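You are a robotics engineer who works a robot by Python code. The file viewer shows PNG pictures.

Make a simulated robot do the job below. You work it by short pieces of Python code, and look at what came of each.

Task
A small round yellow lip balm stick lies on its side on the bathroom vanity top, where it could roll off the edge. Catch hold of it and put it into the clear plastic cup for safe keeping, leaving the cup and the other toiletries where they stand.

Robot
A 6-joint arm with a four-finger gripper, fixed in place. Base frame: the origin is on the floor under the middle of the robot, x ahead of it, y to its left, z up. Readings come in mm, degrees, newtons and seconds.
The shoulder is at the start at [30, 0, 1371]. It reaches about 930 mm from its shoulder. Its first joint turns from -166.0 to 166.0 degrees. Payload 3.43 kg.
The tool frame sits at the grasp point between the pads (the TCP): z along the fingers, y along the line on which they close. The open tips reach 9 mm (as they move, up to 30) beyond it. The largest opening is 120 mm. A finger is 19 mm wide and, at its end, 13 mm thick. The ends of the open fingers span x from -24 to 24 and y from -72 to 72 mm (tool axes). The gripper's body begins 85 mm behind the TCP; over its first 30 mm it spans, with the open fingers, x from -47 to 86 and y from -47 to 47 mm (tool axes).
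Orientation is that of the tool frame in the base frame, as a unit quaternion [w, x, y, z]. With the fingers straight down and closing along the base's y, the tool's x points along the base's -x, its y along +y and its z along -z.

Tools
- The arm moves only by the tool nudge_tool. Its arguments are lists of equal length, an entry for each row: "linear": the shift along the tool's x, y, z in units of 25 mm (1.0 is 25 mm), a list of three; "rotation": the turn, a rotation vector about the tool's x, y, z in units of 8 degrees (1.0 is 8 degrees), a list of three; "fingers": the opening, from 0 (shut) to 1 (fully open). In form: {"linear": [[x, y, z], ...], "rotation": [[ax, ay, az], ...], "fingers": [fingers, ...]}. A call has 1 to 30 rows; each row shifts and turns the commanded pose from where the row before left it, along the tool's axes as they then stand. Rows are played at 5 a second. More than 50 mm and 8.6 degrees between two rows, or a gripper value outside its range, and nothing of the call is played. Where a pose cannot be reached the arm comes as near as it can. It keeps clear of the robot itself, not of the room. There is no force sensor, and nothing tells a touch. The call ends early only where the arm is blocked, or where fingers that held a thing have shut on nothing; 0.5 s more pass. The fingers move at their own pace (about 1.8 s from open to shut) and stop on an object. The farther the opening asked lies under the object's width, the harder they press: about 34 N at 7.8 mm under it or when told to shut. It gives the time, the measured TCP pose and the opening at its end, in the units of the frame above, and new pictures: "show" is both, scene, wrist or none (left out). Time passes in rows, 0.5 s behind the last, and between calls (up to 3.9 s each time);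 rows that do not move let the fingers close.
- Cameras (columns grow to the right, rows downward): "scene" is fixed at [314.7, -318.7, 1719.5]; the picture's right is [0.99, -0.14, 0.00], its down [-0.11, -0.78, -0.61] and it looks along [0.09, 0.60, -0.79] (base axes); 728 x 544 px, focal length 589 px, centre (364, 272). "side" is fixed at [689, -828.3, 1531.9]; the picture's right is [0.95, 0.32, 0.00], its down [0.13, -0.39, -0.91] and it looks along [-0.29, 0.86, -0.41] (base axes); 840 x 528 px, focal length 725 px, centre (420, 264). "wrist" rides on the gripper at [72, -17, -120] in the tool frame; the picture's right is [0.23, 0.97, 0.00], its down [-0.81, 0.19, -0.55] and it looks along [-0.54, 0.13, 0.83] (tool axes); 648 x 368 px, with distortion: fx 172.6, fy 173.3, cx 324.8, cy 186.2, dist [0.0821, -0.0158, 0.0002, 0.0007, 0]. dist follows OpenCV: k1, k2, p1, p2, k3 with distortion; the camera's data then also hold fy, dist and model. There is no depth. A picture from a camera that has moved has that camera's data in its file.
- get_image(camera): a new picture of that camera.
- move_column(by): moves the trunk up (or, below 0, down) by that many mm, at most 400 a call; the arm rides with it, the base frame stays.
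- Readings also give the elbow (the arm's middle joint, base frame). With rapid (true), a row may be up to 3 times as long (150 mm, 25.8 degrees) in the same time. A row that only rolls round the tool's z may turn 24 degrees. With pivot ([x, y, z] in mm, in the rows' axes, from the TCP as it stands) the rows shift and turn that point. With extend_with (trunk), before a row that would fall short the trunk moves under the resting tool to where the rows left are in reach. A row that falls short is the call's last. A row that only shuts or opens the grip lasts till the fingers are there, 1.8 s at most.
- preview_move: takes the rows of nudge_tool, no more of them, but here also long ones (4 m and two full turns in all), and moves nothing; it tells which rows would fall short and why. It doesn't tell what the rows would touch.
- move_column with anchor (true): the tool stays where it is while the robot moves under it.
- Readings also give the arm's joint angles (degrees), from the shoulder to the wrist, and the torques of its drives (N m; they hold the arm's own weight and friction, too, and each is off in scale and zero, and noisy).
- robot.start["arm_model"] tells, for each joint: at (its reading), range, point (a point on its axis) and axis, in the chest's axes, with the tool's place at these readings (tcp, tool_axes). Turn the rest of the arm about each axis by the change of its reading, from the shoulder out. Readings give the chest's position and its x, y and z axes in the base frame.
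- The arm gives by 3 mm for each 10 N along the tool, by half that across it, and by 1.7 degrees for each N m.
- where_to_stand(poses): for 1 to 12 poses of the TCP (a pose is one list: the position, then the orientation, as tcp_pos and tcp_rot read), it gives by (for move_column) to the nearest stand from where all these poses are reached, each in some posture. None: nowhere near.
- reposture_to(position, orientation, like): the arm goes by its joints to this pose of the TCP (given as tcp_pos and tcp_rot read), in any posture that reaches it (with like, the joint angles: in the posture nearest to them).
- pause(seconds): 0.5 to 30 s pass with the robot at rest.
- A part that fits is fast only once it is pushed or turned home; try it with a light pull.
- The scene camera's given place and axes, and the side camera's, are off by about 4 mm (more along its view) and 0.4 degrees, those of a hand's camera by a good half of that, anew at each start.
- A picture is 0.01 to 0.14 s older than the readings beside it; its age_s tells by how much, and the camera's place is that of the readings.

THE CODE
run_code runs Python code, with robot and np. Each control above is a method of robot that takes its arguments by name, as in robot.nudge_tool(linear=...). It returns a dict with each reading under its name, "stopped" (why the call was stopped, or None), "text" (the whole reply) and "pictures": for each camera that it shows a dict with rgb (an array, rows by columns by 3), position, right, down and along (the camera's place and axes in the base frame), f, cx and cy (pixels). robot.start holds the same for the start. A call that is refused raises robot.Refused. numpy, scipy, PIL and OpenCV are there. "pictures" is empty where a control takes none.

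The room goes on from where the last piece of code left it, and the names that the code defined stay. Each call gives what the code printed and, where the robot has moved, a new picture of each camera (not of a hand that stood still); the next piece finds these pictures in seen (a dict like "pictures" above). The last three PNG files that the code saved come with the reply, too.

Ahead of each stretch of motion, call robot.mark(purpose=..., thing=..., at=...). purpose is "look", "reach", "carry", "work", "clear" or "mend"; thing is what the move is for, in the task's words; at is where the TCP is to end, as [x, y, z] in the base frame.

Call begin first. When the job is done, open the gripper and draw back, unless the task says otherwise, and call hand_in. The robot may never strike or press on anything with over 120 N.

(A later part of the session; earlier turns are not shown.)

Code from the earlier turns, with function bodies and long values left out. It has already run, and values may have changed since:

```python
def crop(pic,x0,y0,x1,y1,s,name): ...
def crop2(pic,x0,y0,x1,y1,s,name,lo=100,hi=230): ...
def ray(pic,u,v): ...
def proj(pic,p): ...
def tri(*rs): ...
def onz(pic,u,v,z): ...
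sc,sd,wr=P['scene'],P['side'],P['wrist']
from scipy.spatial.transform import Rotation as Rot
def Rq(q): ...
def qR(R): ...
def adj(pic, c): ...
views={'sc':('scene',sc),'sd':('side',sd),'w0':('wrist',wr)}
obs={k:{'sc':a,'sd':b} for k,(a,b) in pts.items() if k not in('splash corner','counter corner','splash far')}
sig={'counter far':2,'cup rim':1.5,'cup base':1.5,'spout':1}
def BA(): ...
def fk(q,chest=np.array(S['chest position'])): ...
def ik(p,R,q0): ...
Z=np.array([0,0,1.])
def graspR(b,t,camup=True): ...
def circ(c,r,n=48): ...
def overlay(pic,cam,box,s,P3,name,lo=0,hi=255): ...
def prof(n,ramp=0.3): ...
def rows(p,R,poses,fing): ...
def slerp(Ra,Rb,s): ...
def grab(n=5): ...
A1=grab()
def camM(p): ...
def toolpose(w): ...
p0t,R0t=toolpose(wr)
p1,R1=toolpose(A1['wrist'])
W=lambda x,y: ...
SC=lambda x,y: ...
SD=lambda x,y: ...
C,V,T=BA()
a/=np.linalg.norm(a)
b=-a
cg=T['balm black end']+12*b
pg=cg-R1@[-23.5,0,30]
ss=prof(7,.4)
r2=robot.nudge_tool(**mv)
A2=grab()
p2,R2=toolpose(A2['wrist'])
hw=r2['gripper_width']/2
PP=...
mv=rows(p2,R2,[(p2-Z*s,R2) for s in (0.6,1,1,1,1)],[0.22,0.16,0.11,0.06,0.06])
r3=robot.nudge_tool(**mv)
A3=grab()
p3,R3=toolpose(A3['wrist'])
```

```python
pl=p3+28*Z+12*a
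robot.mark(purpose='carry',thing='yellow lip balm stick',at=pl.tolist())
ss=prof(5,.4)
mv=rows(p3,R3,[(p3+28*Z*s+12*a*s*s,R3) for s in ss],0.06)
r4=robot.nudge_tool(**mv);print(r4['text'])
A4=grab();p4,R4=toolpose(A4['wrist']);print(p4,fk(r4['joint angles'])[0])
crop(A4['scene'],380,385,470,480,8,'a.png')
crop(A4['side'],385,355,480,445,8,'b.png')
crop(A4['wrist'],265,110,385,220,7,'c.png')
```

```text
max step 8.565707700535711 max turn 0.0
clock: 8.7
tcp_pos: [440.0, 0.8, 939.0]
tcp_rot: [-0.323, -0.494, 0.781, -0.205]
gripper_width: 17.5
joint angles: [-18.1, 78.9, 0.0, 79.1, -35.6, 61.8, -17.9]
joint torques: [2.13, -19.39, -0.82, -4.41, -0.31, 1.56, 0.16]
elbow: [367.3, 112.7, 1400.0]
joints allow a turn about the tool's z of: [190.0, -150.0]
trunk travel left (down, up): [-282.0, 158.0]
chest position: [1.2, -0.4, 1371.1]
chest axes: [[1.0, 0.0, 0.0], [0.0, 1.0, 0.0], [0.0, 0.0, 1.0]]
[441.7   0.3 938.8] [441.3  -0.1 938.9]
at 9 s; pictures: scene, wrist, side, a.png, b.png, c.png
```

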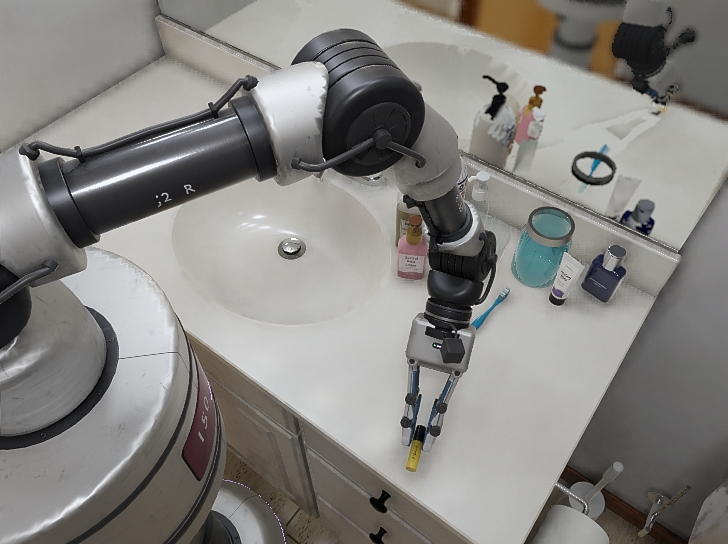

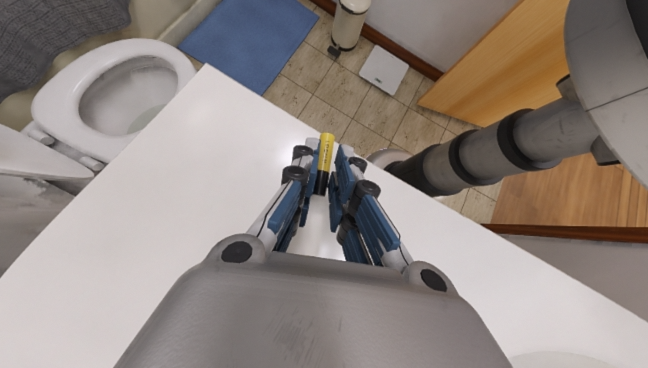

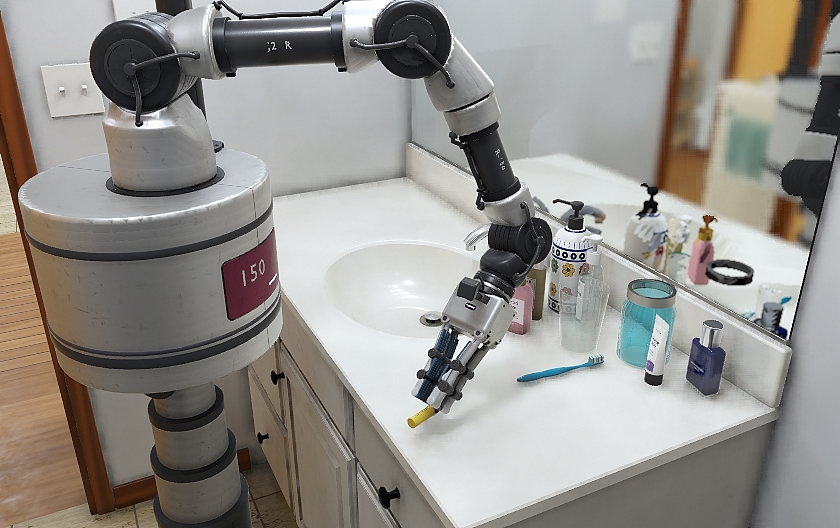

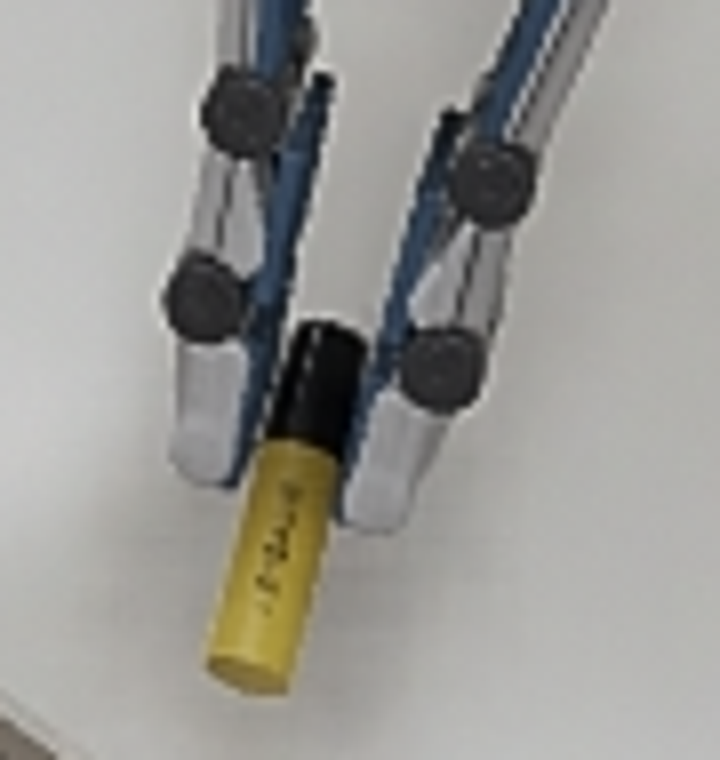

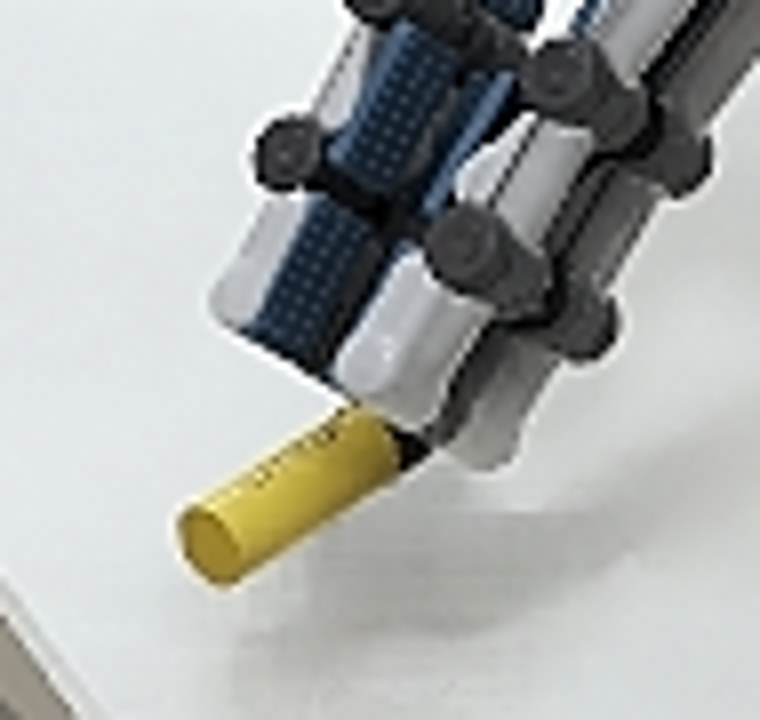

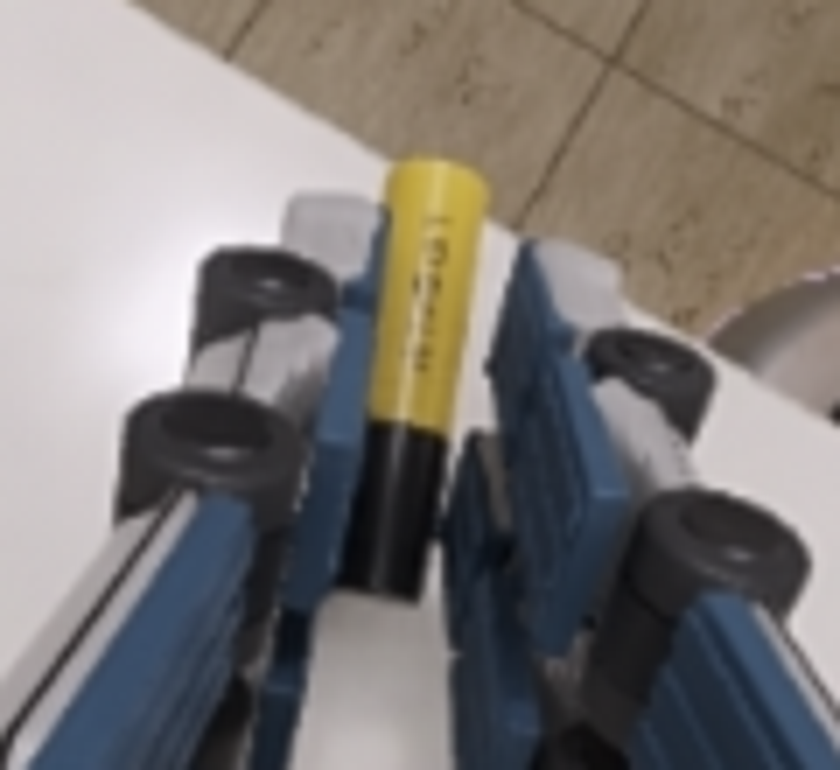

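```python
Rc=graspR(b,0)
cup=np.array([607,294,981.5])
pc=cup+Z*(69+25)
def bez(Pts,n,ramp=.35):
    t=np.linspace(0,1,400)[:,None]
    c=(1-t)**3*Pts[0]+3*(1-t)**2*t*Pts[1]+3*(1-t)*t*t*Pts[2]+t**3*Pts[3]
    L=np.r_[0,np.cumsum(np.linalg.norm(np.diff(c,axis=0),axis=1))];ss=prof(n,ramp)
    return [np.array([np.interp(s*L[-1],L,c[:,i]) for i in range(3)]) for s in ss],ss
path,ss=bez([p4,p4+90*Z+55*a,pc-140*a+15*Z,pc],16)
poses=[(p,slerp(R4,Rc,s)) for p,s in zip(path,ss)]
hand=np.array([[x,y,z] for x in(-25,25) for y in(-30,30) for z in(30,0,-36)]+[[x,y,z] for x in(-47,0,86) for y in(-50,0,50) for z in(-85,-130,-200)]+[[23,0,58],[13,0,69],[-10,0,46],[-33,0,23]])
cyl={'cup':(cup,42),'white':(T['white pump top'],25),'black':(T['black pump top'],45),'pink':(T['pink pump top'],30),'jar':(T['jar rim'],48)}
def clr(poses):
    for k,(c,r) in cyl.items():
        d=[]
        for p,R in poses:
            H=p+hand@R.T
            d.append(np.min(np.hypot(np.maximum(np.linalg.norm(H[:,:2]-c[:2],axis=1)-r,0),np.maximum(H[:,2]-c[2],0))))
        print(k,round(min(d),1),np.argmin(d))
clr(poses)
mv=rows(p4,R4,poses,0.06)
q=np.array(r4['joint angles'])
for p,R in poses: q,c_=ik(p,R,q)
print(q,c_)
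print(robot.preview_move(**mv)['text'])
```

```text
cup 25.0 15
white 16.3 15
black 58.2 15
pink 65.3 11
jar 51.5 15
max step 31.902171733672123 max turn 3.765281955246743
[-27.1  70.4   0.   49.6  -0.   60.  -37.7] 2.9506084994370006e-25
every row is in reach
at 9 s; pictures: scene, wrist, side
```

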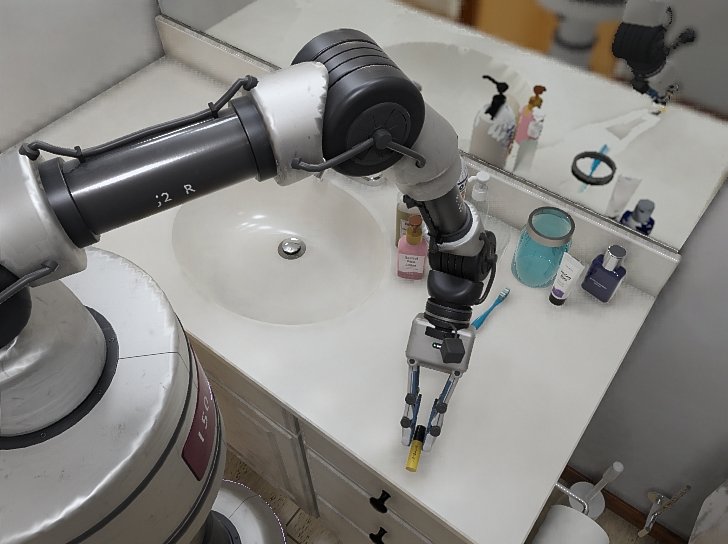

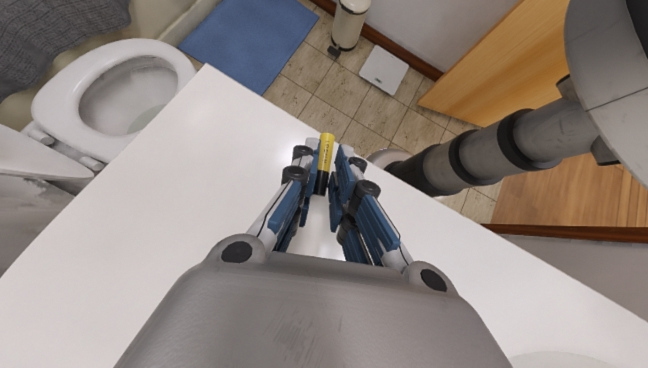

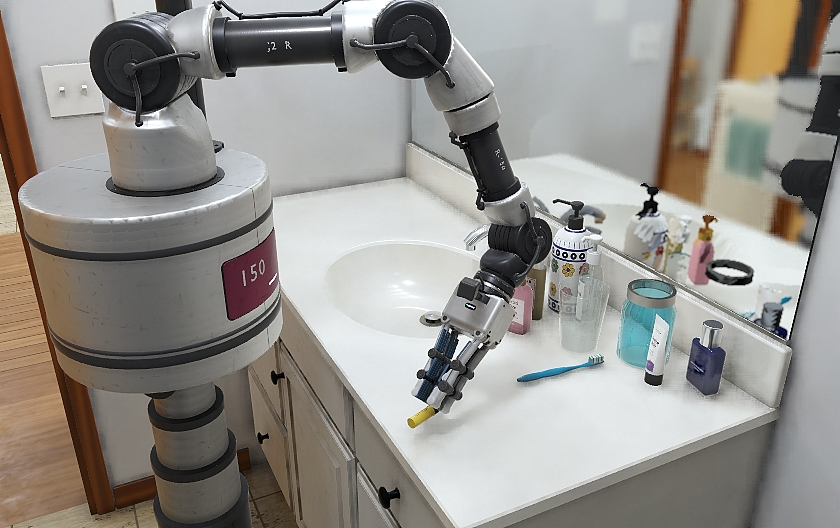

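```python
robot.mark(purpose='carry',thing='yellow lip balm stick',at=pc.tolist())
r5=robot.nudge_tool(**mv);print(r5['text'])
A5=grab(8);p5,R5=toolpose(A5['wrist']);print(p5,fk(r5['joint angles'])[0],np.degrees(Rot.from_matrix(Rc.T@R5).as_rotvec()))
hw=9.5
PP=[p5+R5@[x,y,29] for x in (-23.3,23.3) for y in (-hw,hw)]+circ(cup,41,25)+circ([cup[0],cup[1],871],30,17)+[T[k] for k in('white pump top','jar rim','pink pump top','black pump top')]
overlay(A5['scene'],V['sc'],(440,130,570,300),7,PP,'a.png',40,230)
overlay(A5['side'],V['sd'],(530,200,660,360),7,PP,'b.png',40,255)
overlay(A5['wrist'],adj(A5['wrist'],C['wrist']),(240,100,420,260),7,PP,'c.png',40,255)
```

```text
clock: 12.2
tcp_pos: [602.9, 293.4, 1076.1]
tcp_rot: [-0.001, -0.537, 0.843, 0.0]
gripper_width: 15.6
joint angles: [-27.1, 70.0, 0.0, 50.4, 0.0, 59.8, -37.9]
joint torques: [1.94, -24.5, -1.01, -8.77, 0.05, -0.25, 0.16]
elbow: [336.1, 155.7, 1456.5]
joints allow a turn about the tool's z of: [210.0, -130.0]
trunk travel left (down, up): [-282.0, 158.0]
chest position: [1.2, -0.2, 1371.1]
chest axes: [[1.0, 0.0, 0.0], [0.0, 1.0, -0.0001], [0.0, 0.0001, 1.0]]
[ 605.9  294.  1077.2] [ 604.8  293.3 1076. ] [-0.1  0.2 -0.1]
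at 12 s; pictures: scene, wrist, side, a.png, b.png, c.png
```

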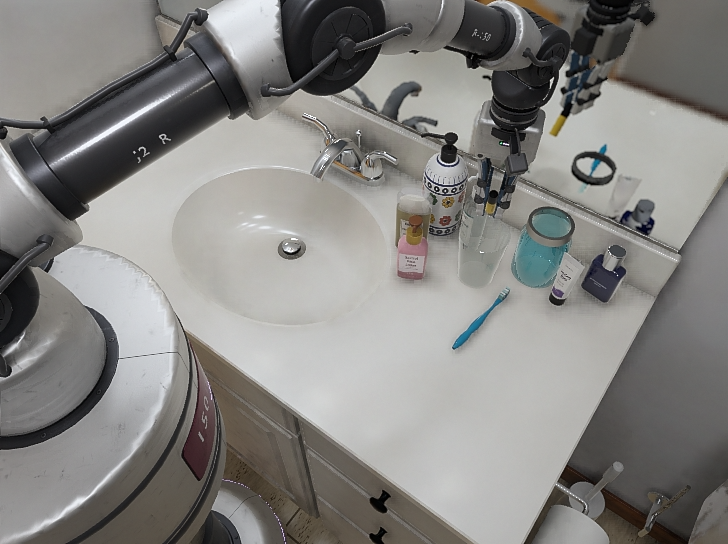

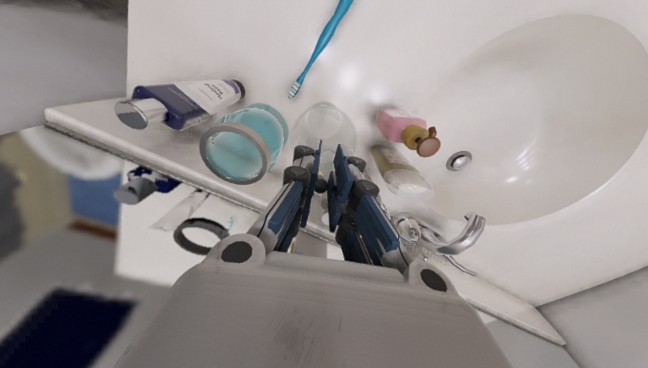

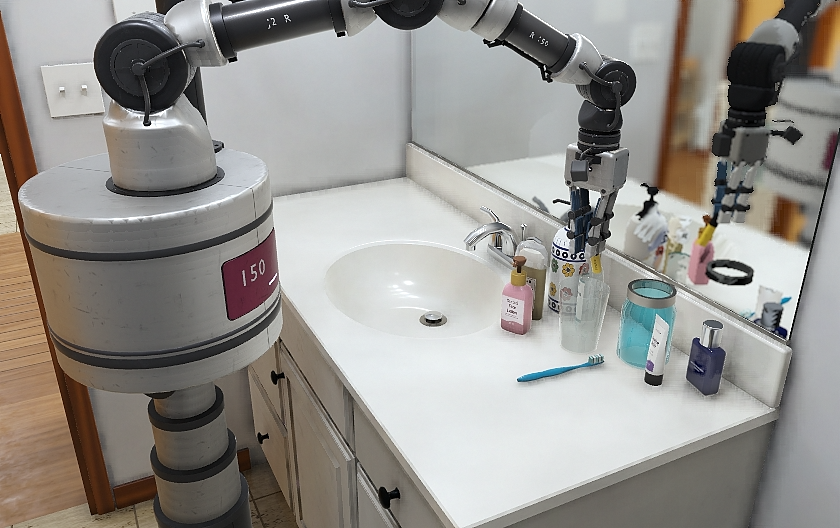

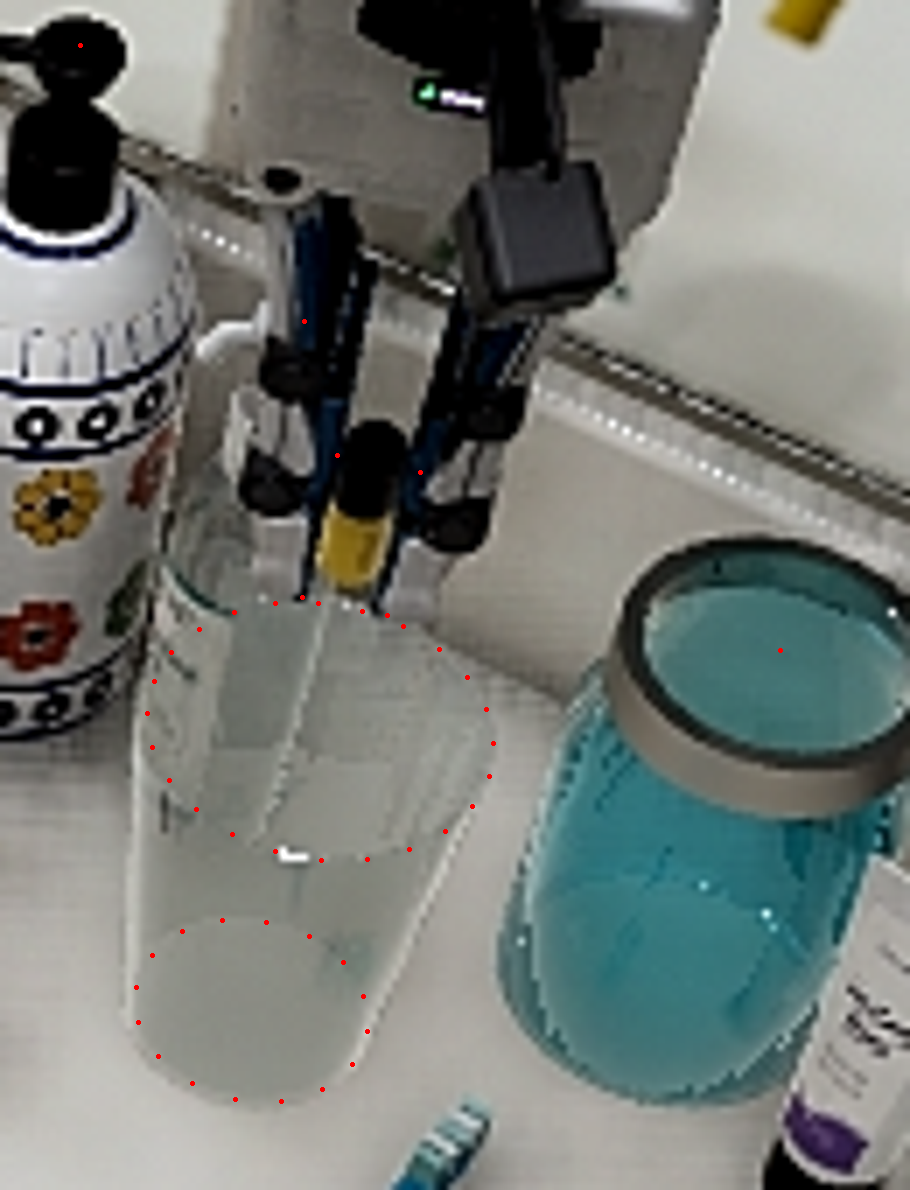

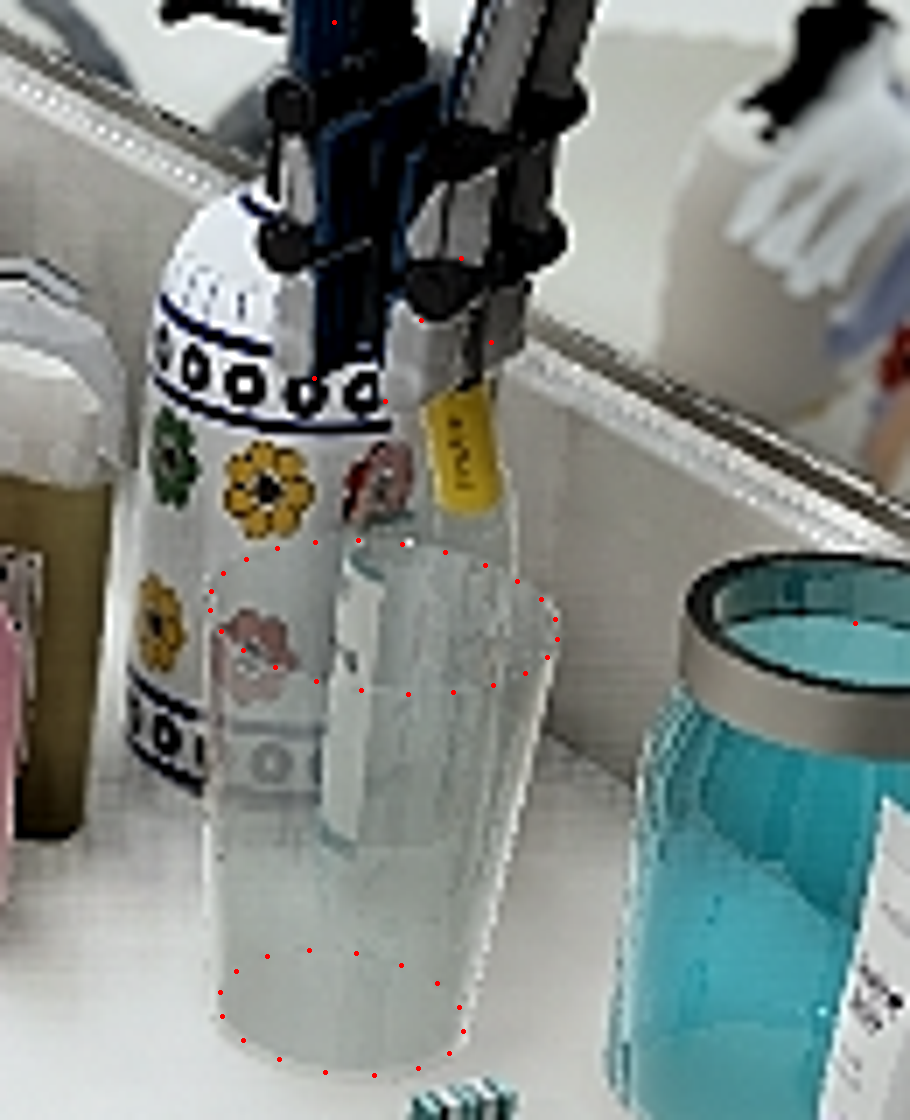

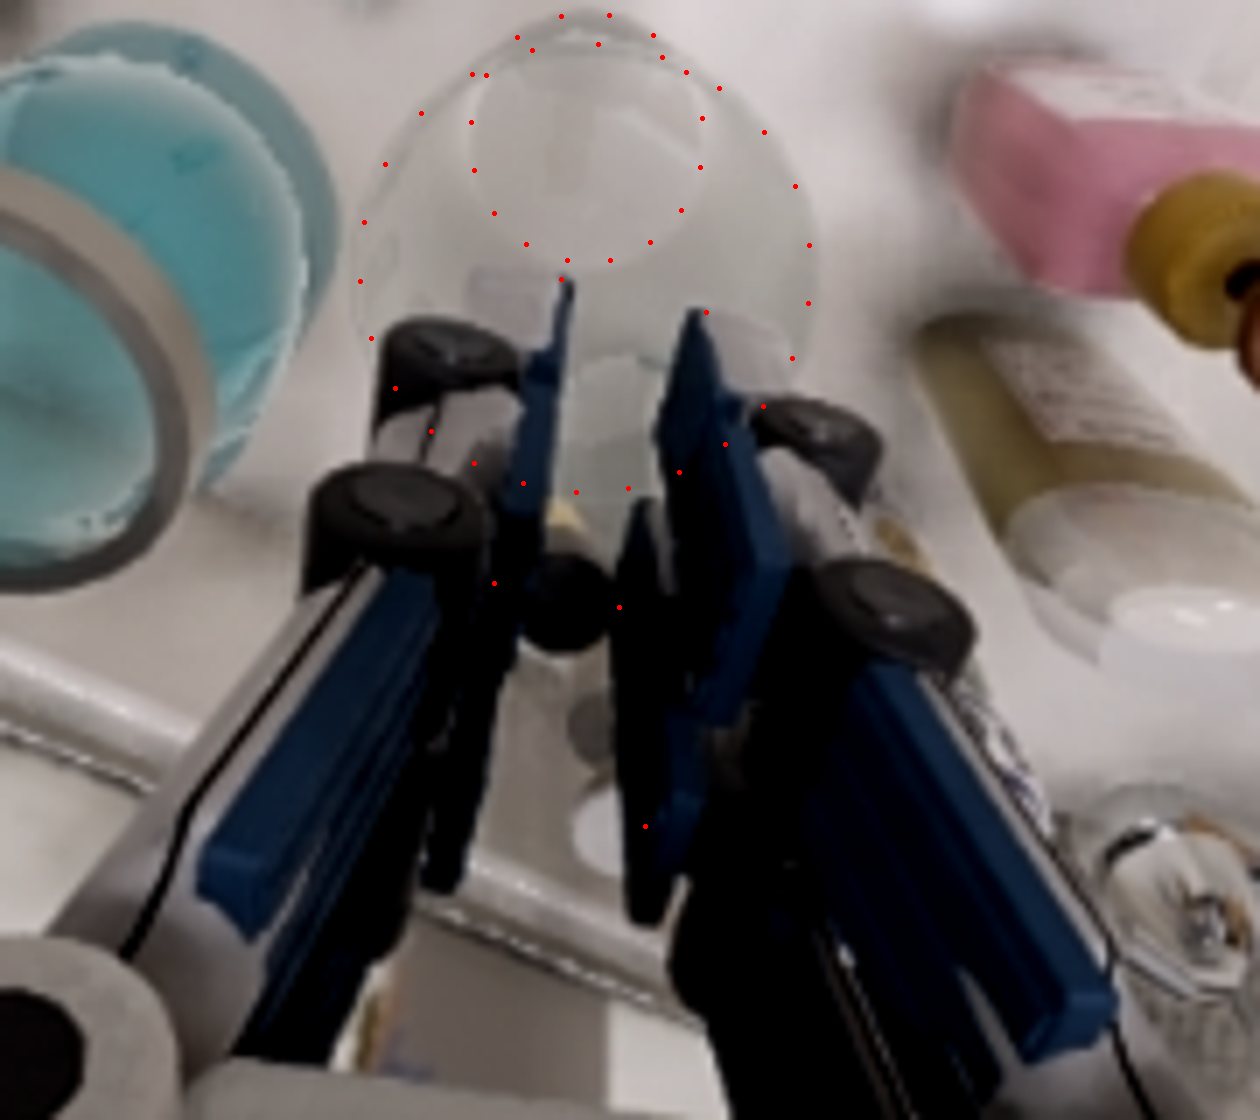

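```python
A5b=grab(8)
w5=adj(A5b['wrist'],C['wrist'])
ye,e=tri(ray(V['sc'],440+350/7,130+564/7),ray(V['sd'],530+471/7,200+503/7));print(ye,e,R5.T@(ye-p5),(proj(w5,ye)-[240,100])*7)
be,e=tri(ray(V['sc'],440+375/7,130+447/7),ray(w5,240+566/7,100+603/7));print(be,e,R5.T@(be-p5),np.linalg.norm(ye-be))
se,e=tri(ray(V['sc'],440+362/7,130+492/7),ray(V['sd'],530+454/7,200+388/7));print(se,e,R5.T@(se-p5),np.linalg.norm(ye-se))
o,d=ray(w5,240+566/7,100+603/7);o=R5.T@(o-p5);d=R5.T@d
for z in (10,15,20,25): print(o+d*(z-o[2])/d[2])
crop(A5b['scene'],465,170,525,230,14,'a.png')
crop(A5b['side'],560,225,625,290,14,'b.png')
crop2(A5b['wrist'],290,140,360,220,12,'c.png',0,150)
```

```text
[622.4 331.9 996.5] [np.float64(0.02092701288660176), np.float64(0.02092701288629303)] [-41.5   1.   80.6] [549.1 526.5]
[ 612.9  311.8 1056.6] [np.float64(0.7176337780801562), np.float64(0.7176337780802419)] [-19.1   1.2  20.6] 64.05330118515609
[ 616.4  322.7 1030.7] [np.float64(0.5195320162396917), np.float64(0.5195320162394799)] [-30.5   2.5  46.4] 35.94431755524039
[-11.8  -0.8  10. ]
[-15.1  -0.2  15. ]
[-18.4   0.4  20. ]
[-21.6   1.1  25. ]
at 12 s; pictures: a.png, b.png, c.png
```

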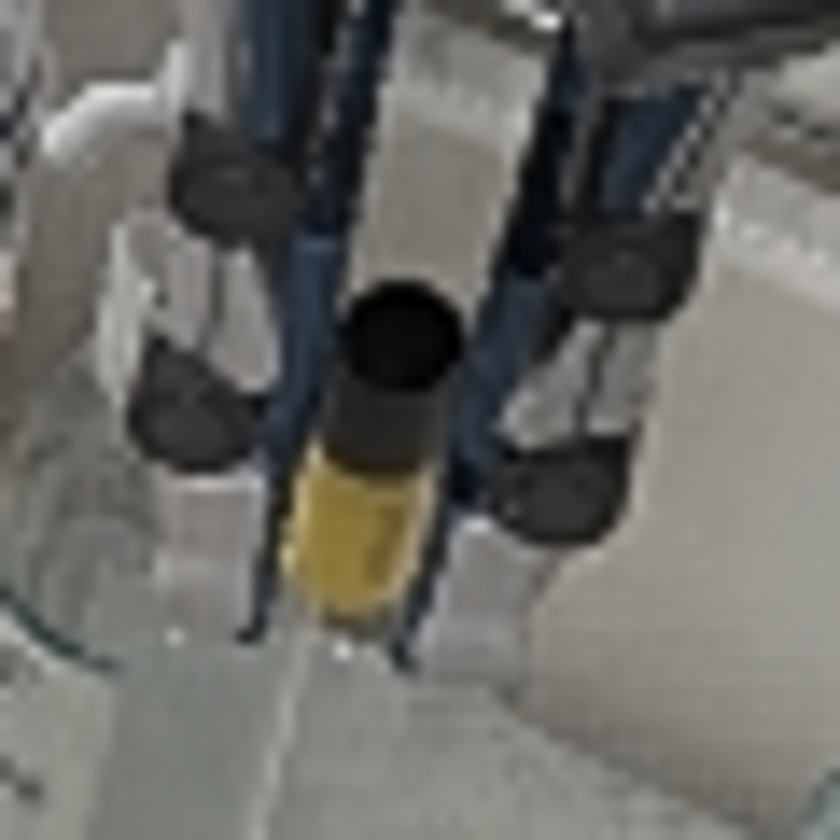

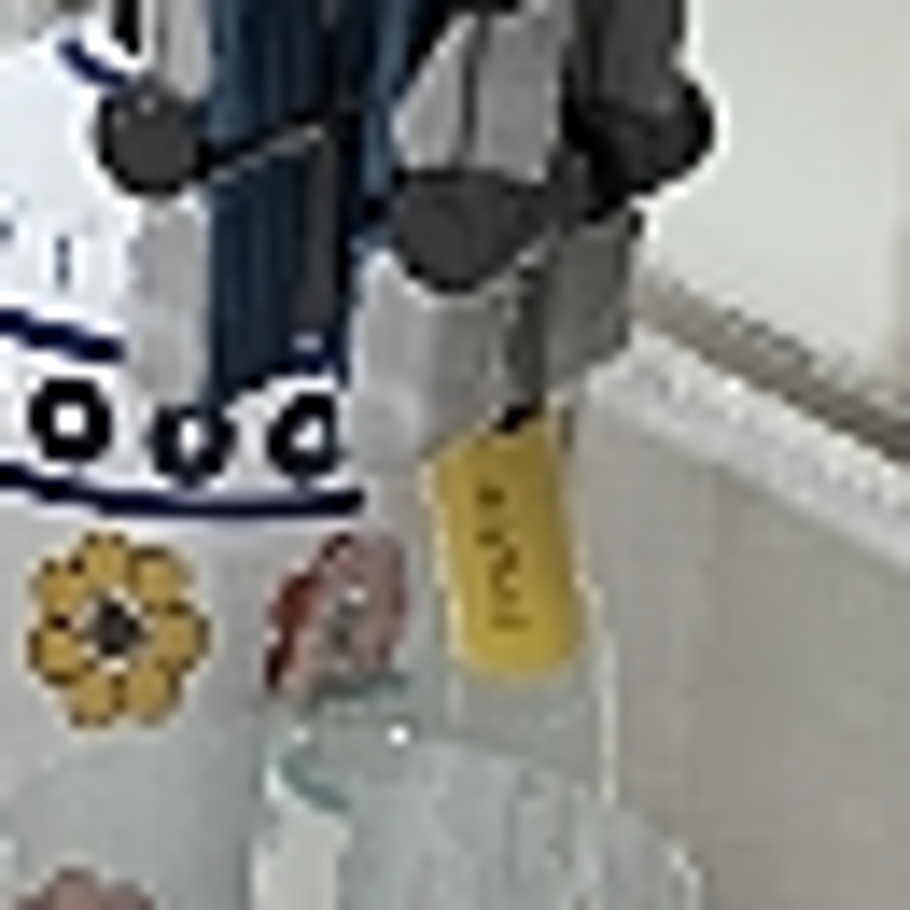

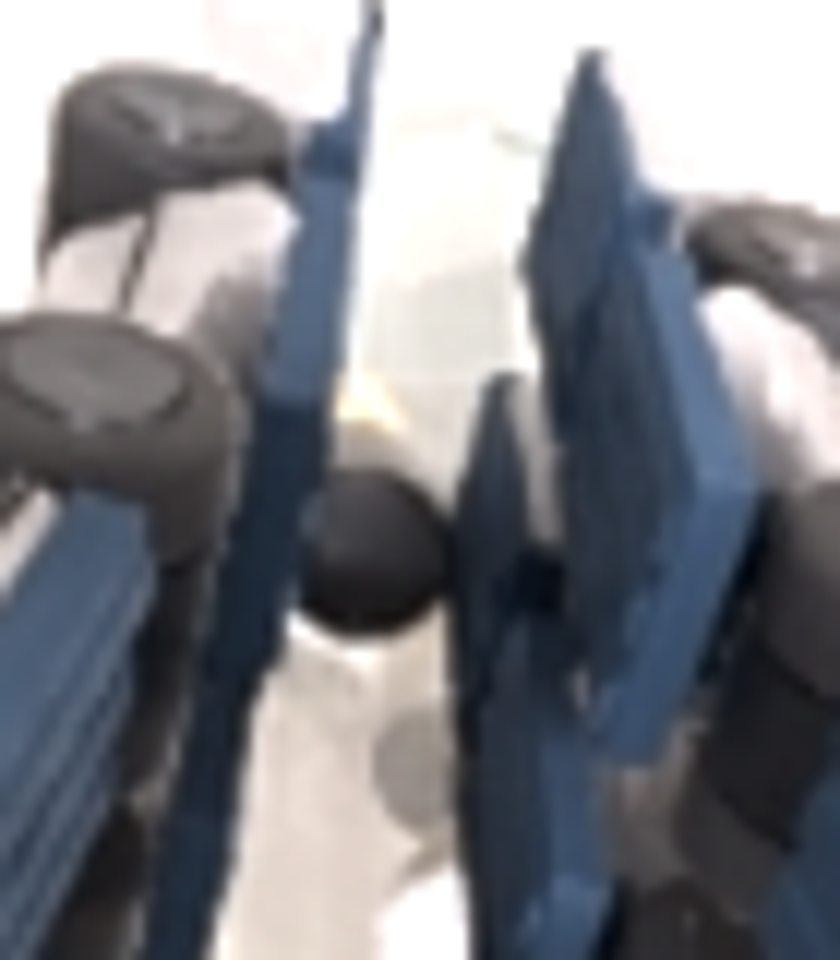

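```python
cup=np.array([606.8,294.8,982.])
Rr=graspR(b,12);pr=cup+11*b+28*Z
ss=prof(11,.35)
sm=lambda t:(lambda u:1-(1-u)**2)(np.clip(t,0,1))
poses=[]
for s in ss:
    h=sm(s/0.75);p=p5+(pr-p5)*[h,h,s**1.3];poses.append((p,slerp(R5,Rr,h)))
for p,R in poses:
    y=p+R@[-48.6,1,78];t=p+R@[23.5,24,30];t2=p+R@[-23.5,24,30]
    print('balm edge r,z',np.linalg.norm(y[:2]-cup[:2]).round(1),(y[2]-cup[2]).round(1),'tips',np.linalg.norm(t[:2]-cup[:2]).round(1),(t[2]-cup[2]).round(1),np.linalg.norm(t2[:2]-cup[:2]).round(1),(t2[2]-cup[2]).round(1))
hand=np.array([[x,y,z] for x in(-25,25) for y in(-30,0,30) for z in(30,0,-18,-36,-50)]+[[x,y,z] for x in(-47,0,86) for y in(-50,-25,0,25,50) for z in(-85,-130,-200)])
clr(poses)
mv=rows(p5,R5,poses,0.06)
```

```text
balm edge r,z 45.6 15.9 tips 35.5 65.1 32.5 64.4
balm edge r,z 41.1 11.7 tips 37.5 63.4 30.6 61.0
balm edge r,z 35.2 4.7 tips 40.1 59.5 28.5 54.9
balm edge r,z 29.5 -4.0 tips 42.7 53.7 26.7 47.1
balm edge r,z 25.1 -13.1 tips 44.7 46.7 25.6 38.6
balm edge r,z 22.1 -22.4 tips 46.0 38.7 25.0 29.5
balm edge r,z 20.6 -32.0 tips 46.7 29.8 24.7 20.1
balm edge r,z 20.3 -41.7 tips 46.8 20.3 24.7 10.5
balm edge r,z 20.3 -50.3 tips 46.8 11.7 24.7 1.9
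balm edge r,z 20.3 -56.3 tips 46.8 5.7 24.7 -4.1
balm edge r,z 20.3 -58.4 tips 46.8 3.5 24.7 -6.2
cup 0.0 9
white 18.0 0
black 23.4 10
pink 55.2 10
jar 27.3 10
max step 9.601836359083538 max turn 2.6297285607148226
at 12 s; pictures: none, as the robot has not moved
```

```python
pr=pr+1.5*Z
poses=[]
for s in ss:
    h=sm(s/0.75);p=p5+(pr-p5)*[h,h,s**1.4];poses.append((p,slerp(R5,Rr,h)))
mv=rows(p5,R5,poses,0.06)
robot.mark(purpose='carry',thing='yellow lip balm stick',at=pr.tolist())
r6=robot.nudge_tool(**mv);print(r6['text'])
A6=grab(6);p6,R6=toolpose(A6['wrist']);print(pr,p6,fk(r6['joint angles'])[0])
PP=circ(cup,41.5,25)+circ([cup[0],cup[1],871],30,17)+[p6+R6@[-41.5,1,80.6]]
overlay(A6['scene'],V['sc'],(440,160,550,300),7,PP,'a.png',20,230)
overlay(A6['side'],V['sd'],(530,220,650,360),7,PP,'b.png',20,255)
overlay(A6['wrist'],adj(A6['wrist'],C['wrist']),(250,100,400,250),6,PP,'c.png',0,255)
```

```text
max step 9.812403741830792 max turn 2.6297285607148226
clock: 14.3
tcp_pos: [598.4, 284.4, 1026.3]
tcp_rot: [-0.085, -0.534, 0.839, -0.054]
gripper_width: 15.6
joint angles: [-29.2, 89.0, 0.0, 19.9, -6.9, 80.7, -34.0]
joint torques: [2.41, -24.84, -1.0, -8.65, -0.21, 0.13, 0.23]
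elbow: [340.7, 173.0, 1341.3]
out of reach, approached as far as the arm can: row 9 (row 9: the arm is stretched; short by 10.0 mm and 0.0 degrees)
joints allow a turn about the tool's z of: [200.0, -130.0]
trunk travel left (down, up): [-282.0, 158.0]
chest position: [1.0, -0.4, 1371.1]
chest axes: [[1.0, 0.0, 0.0001], [0.0, 1.0, 0.0001], [-0.0001, -0.0001, 1.0]]
[ 602.1  284.9 1011.5] [ 599.4  283.5 1027.6] [ 599.2  283.5 1026.7]
at 14 s; pictures: scene, wrist, side, a.png, b.png, c.png
```

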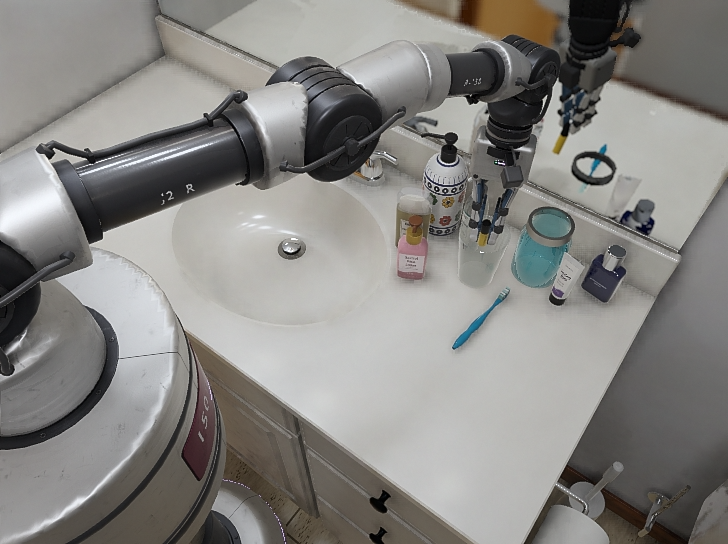

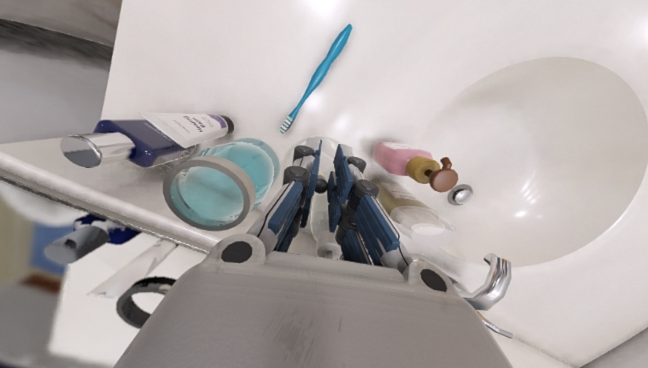

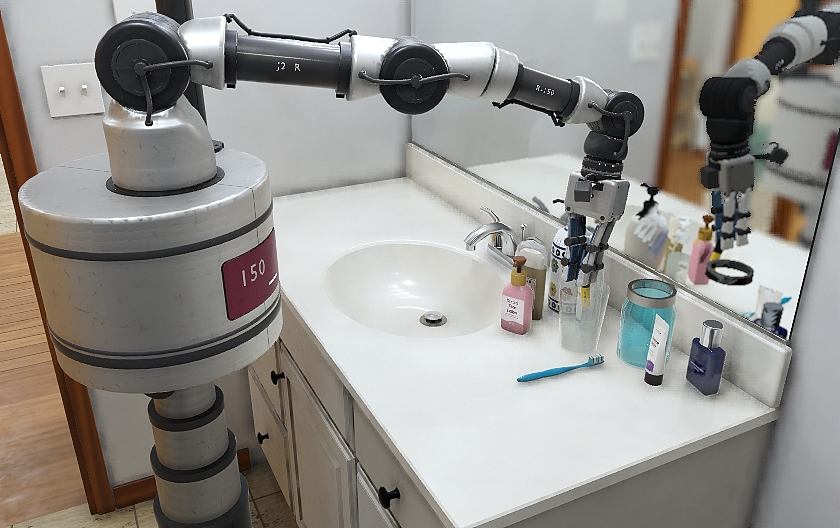

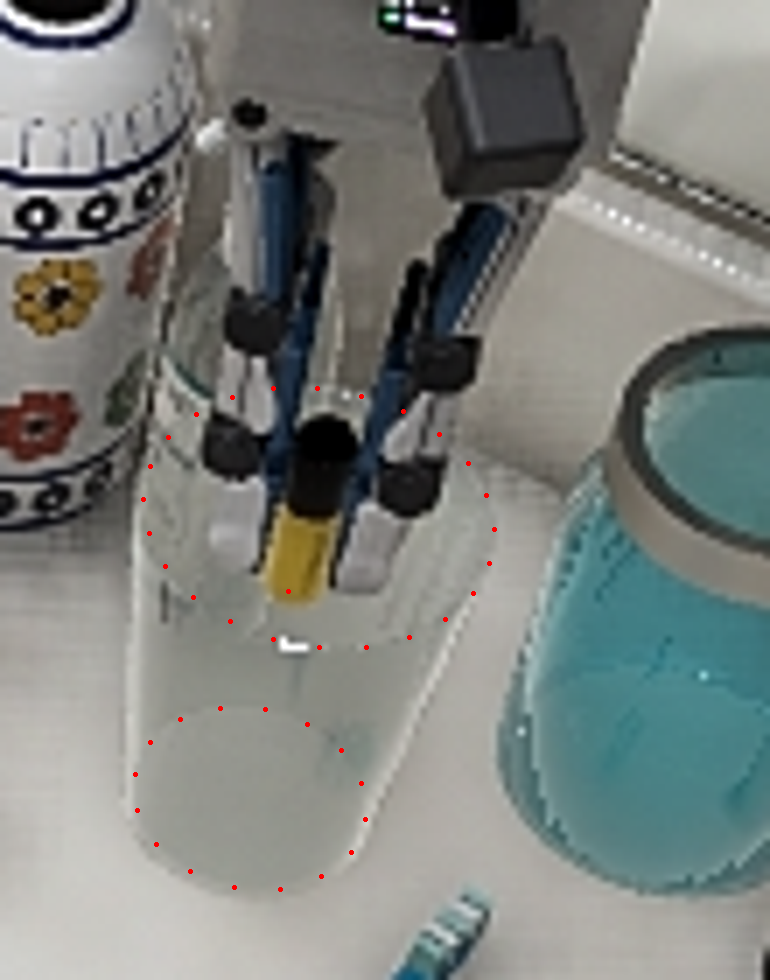

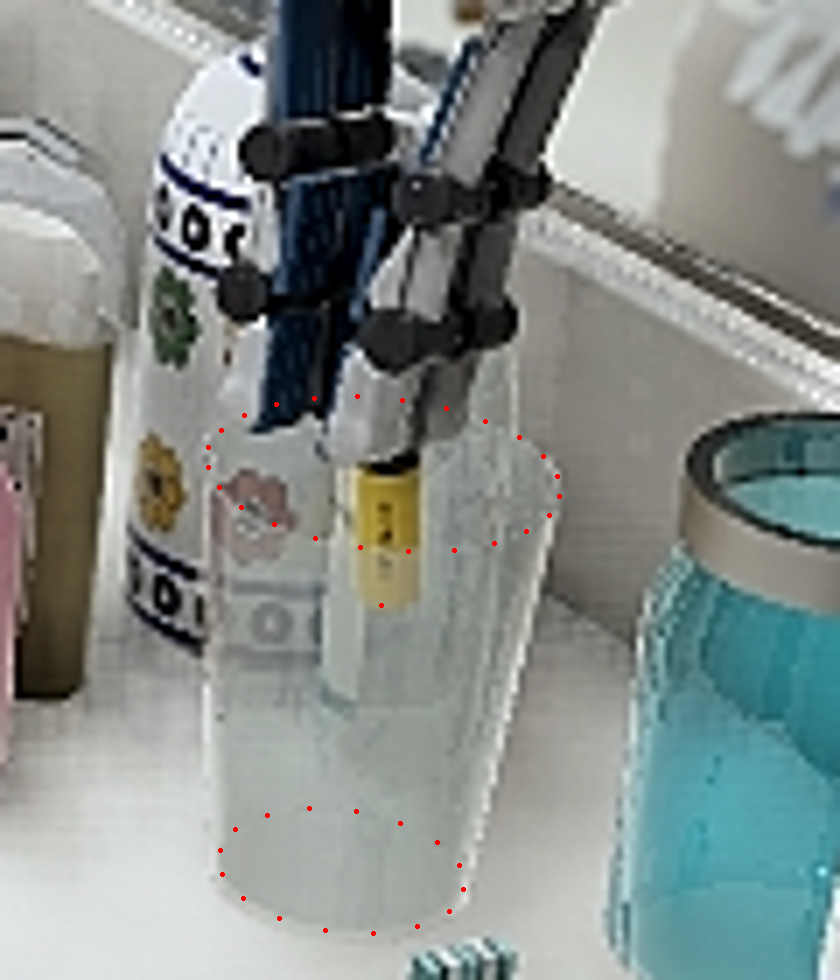

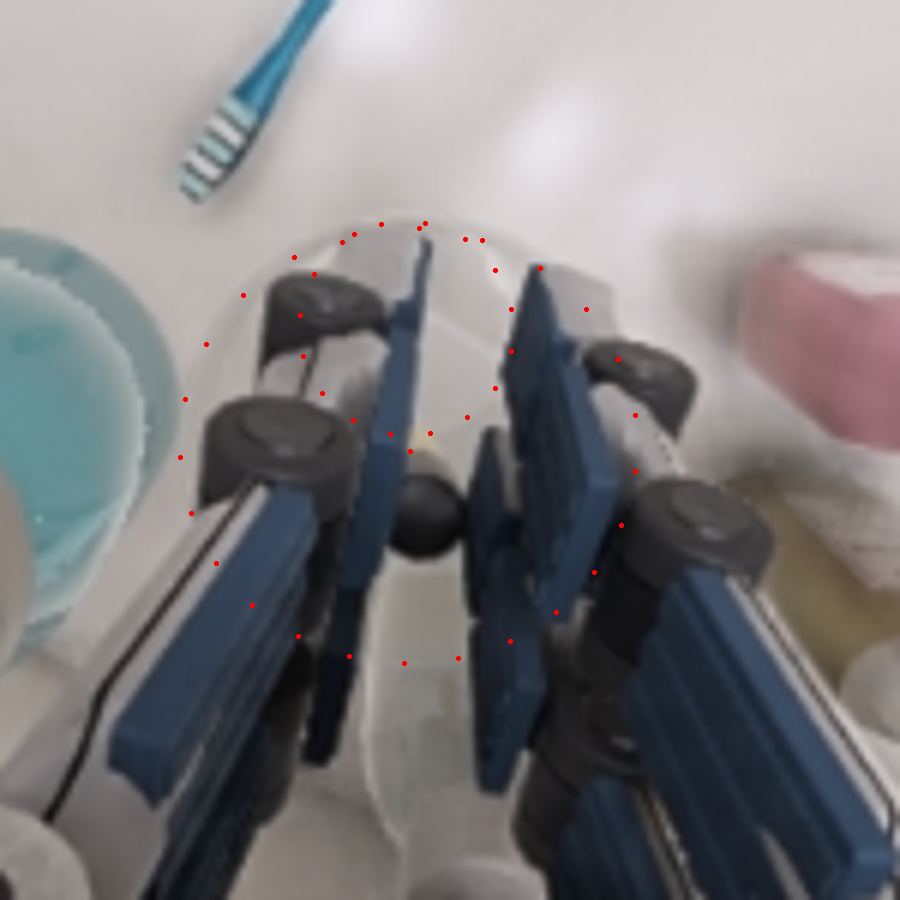

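```python
robot.mark(purpose='carry',thing='yellow lip balm stick',at=(p6-17*Z).tolist())
r7=robot.move_column(by=-17);print(r7['text'])
A7=grab(3);p7,R7=toolpose(A7['wrist']);print(p7)
PP=circ(cup,41.5,25)+[p7+R7@[-41.5,1,80.6]]
overlay(A7['scene'],V['sc'],(440,160,550,300),6,PP,'a.png',20,230)
overlay(A7['side'],V['sd'],(530,220,650,360),6,PP,'b.png',20,255)
```

```text
clock: 15.2
tcp_pos: [597.9, 284.5, 1009.8]
tcp_rot: [-0.086, -0.534, 0.839, -0.054]
gripper_width: 15.6
joint angles: [-29.2, 89.9, 0.0, 18.0, -6.8, 81.7, -34.2]
joint torques: [1.61, -25.3, -0.77, -9.52, -0.38, 0.12, 0.22]
elbow: [337.6, 172.4, 1317.1]
trunk travel left (down, up): [-265.0, 175.0]
chest position: [-0.5, -0.4, 1354.6]
chest axes: [[1.0, 0.0, 0.0001], [0.0, 1.0, 0.0001], [-0.0001, -0.0001, 1.0]]
[ 599.9  285.  1010.3]
at 15 s; pictures: scene, wrist, side, a.png, b.png
```

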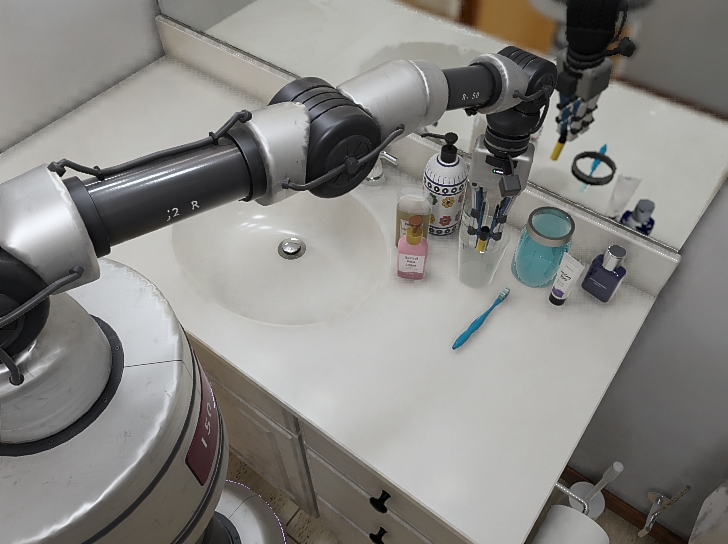

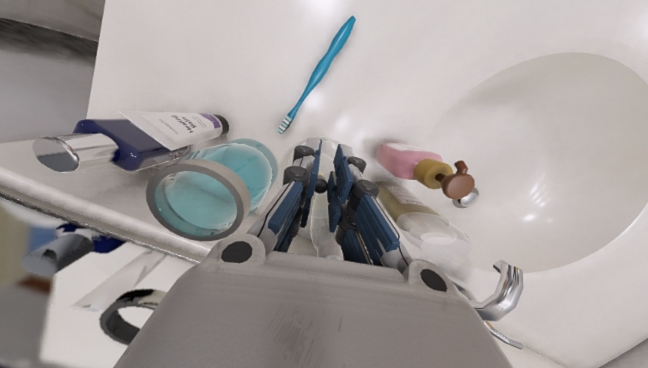

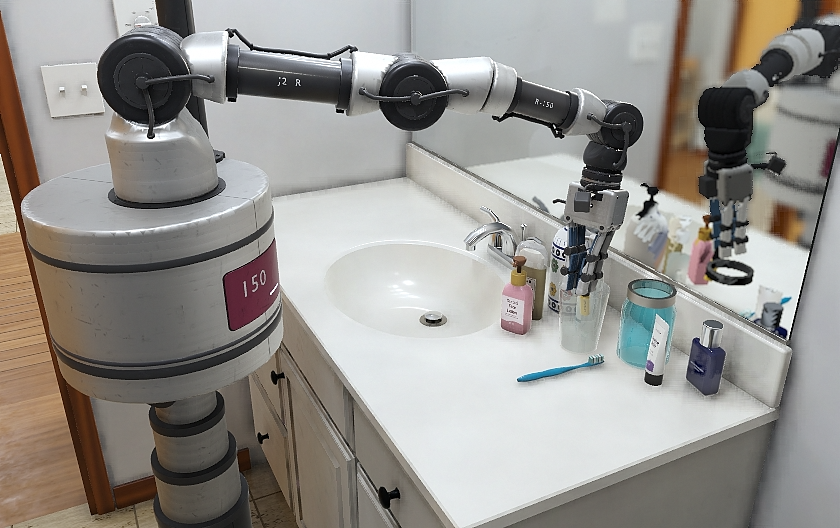

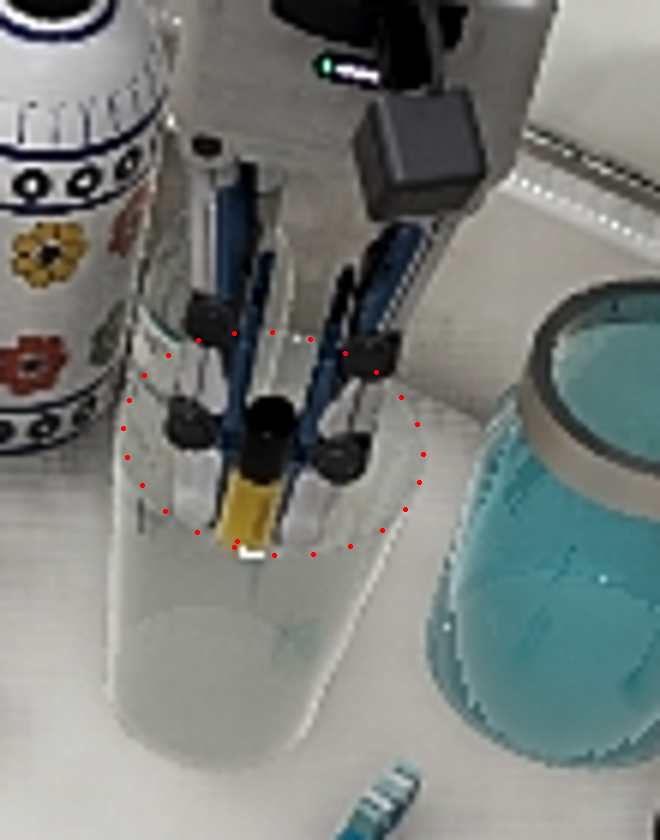

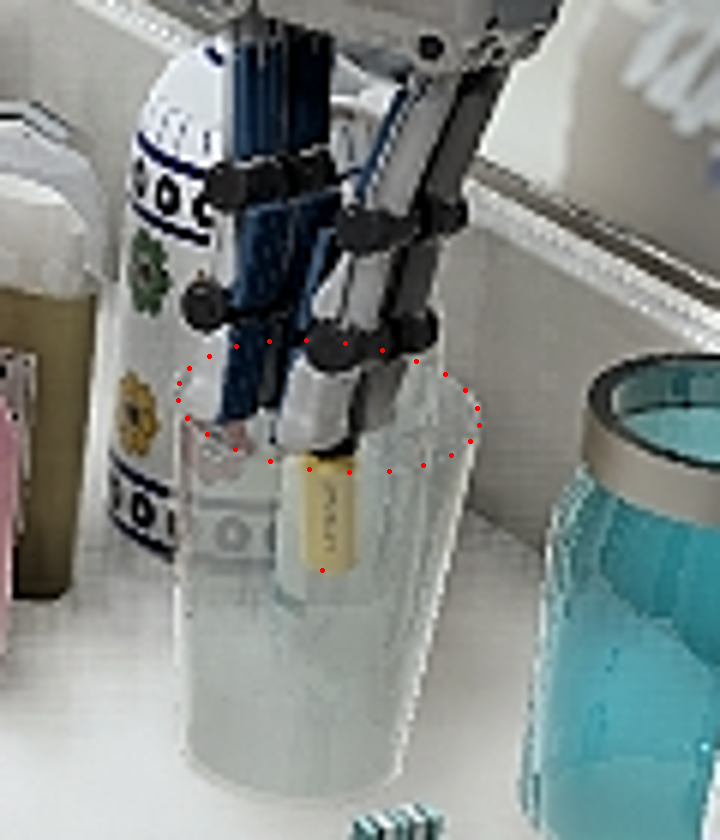

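```python
pe=p7+130*Z+120*b
path,ss=bez([p7,p7+55*Z+14*b,pe-50*b-25*Z,pe],9)
poses=[(p7,R7)]*4+[(p,R7) for p in path]
fing=[0.14,0.21,0.21,0.21]+[0.21+0.79*np.clip((s-0.2)/0.8,0,1) for s in ss]
clr(poses[5:])
mv=rows(p7,R7,poses,fing)
pv=robot.preview_move(**mv)['text'];print(pv)
if pv.startswith('every row is in reach'):
    robot.mark(purpose='clear',thing='yellow lip balm stick',at=pe.tolist())
    r8=robot.nudge_tool(**mv);print(r8['text'])
    A8=grab(4)
    PP=circ(cup,41.5,25)+circ([cup[0],cup[1],871],30,17)
    overlay(A8['scene'],V['sc'],(440,160,550,300),6,PP,'a.png',20,230)
    overlay(A8['side'],V['sd'],(530,220,650,360),6,PP,'b.png',20,255)
```

```text
cup 17.8 0
white 33.1 0
black 40.0 0
pink 55.2 1
jar 35.2 0
max step 26.921209766385743 max turn 0.0
every row is in reach
clock: 18.3
tcp_pos: [546.8, 175.6, 1140.7]
tcp_rot: [-0.086, -0.536, 0.838, -0.055]
gripper_width: 119.6
joint angles: [-22.3, 50.9, 0.0, 75.7, -9.0, 62.4, -37.9]
joint torques: [1.59, -20.24, -0.89, -8.86, -0.3, 0.23, 0.29]
elbow: [303.9, 110.6, 1548.3]
joints allow a turn about the tool's z of: [210.0, -130.0]
trunk travel left (down, up): [-265.0, 175.0]
chest position: [-0.7, -0.4, 1354.5]
chest axes: [[1.0, 0.0, 0.0002], [0.0, 1.0, 0.0001], [-0.0002, -0.0001, 1.0]]
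at 18 s; pictures: scene, wrist, side, a.png, b.png
```

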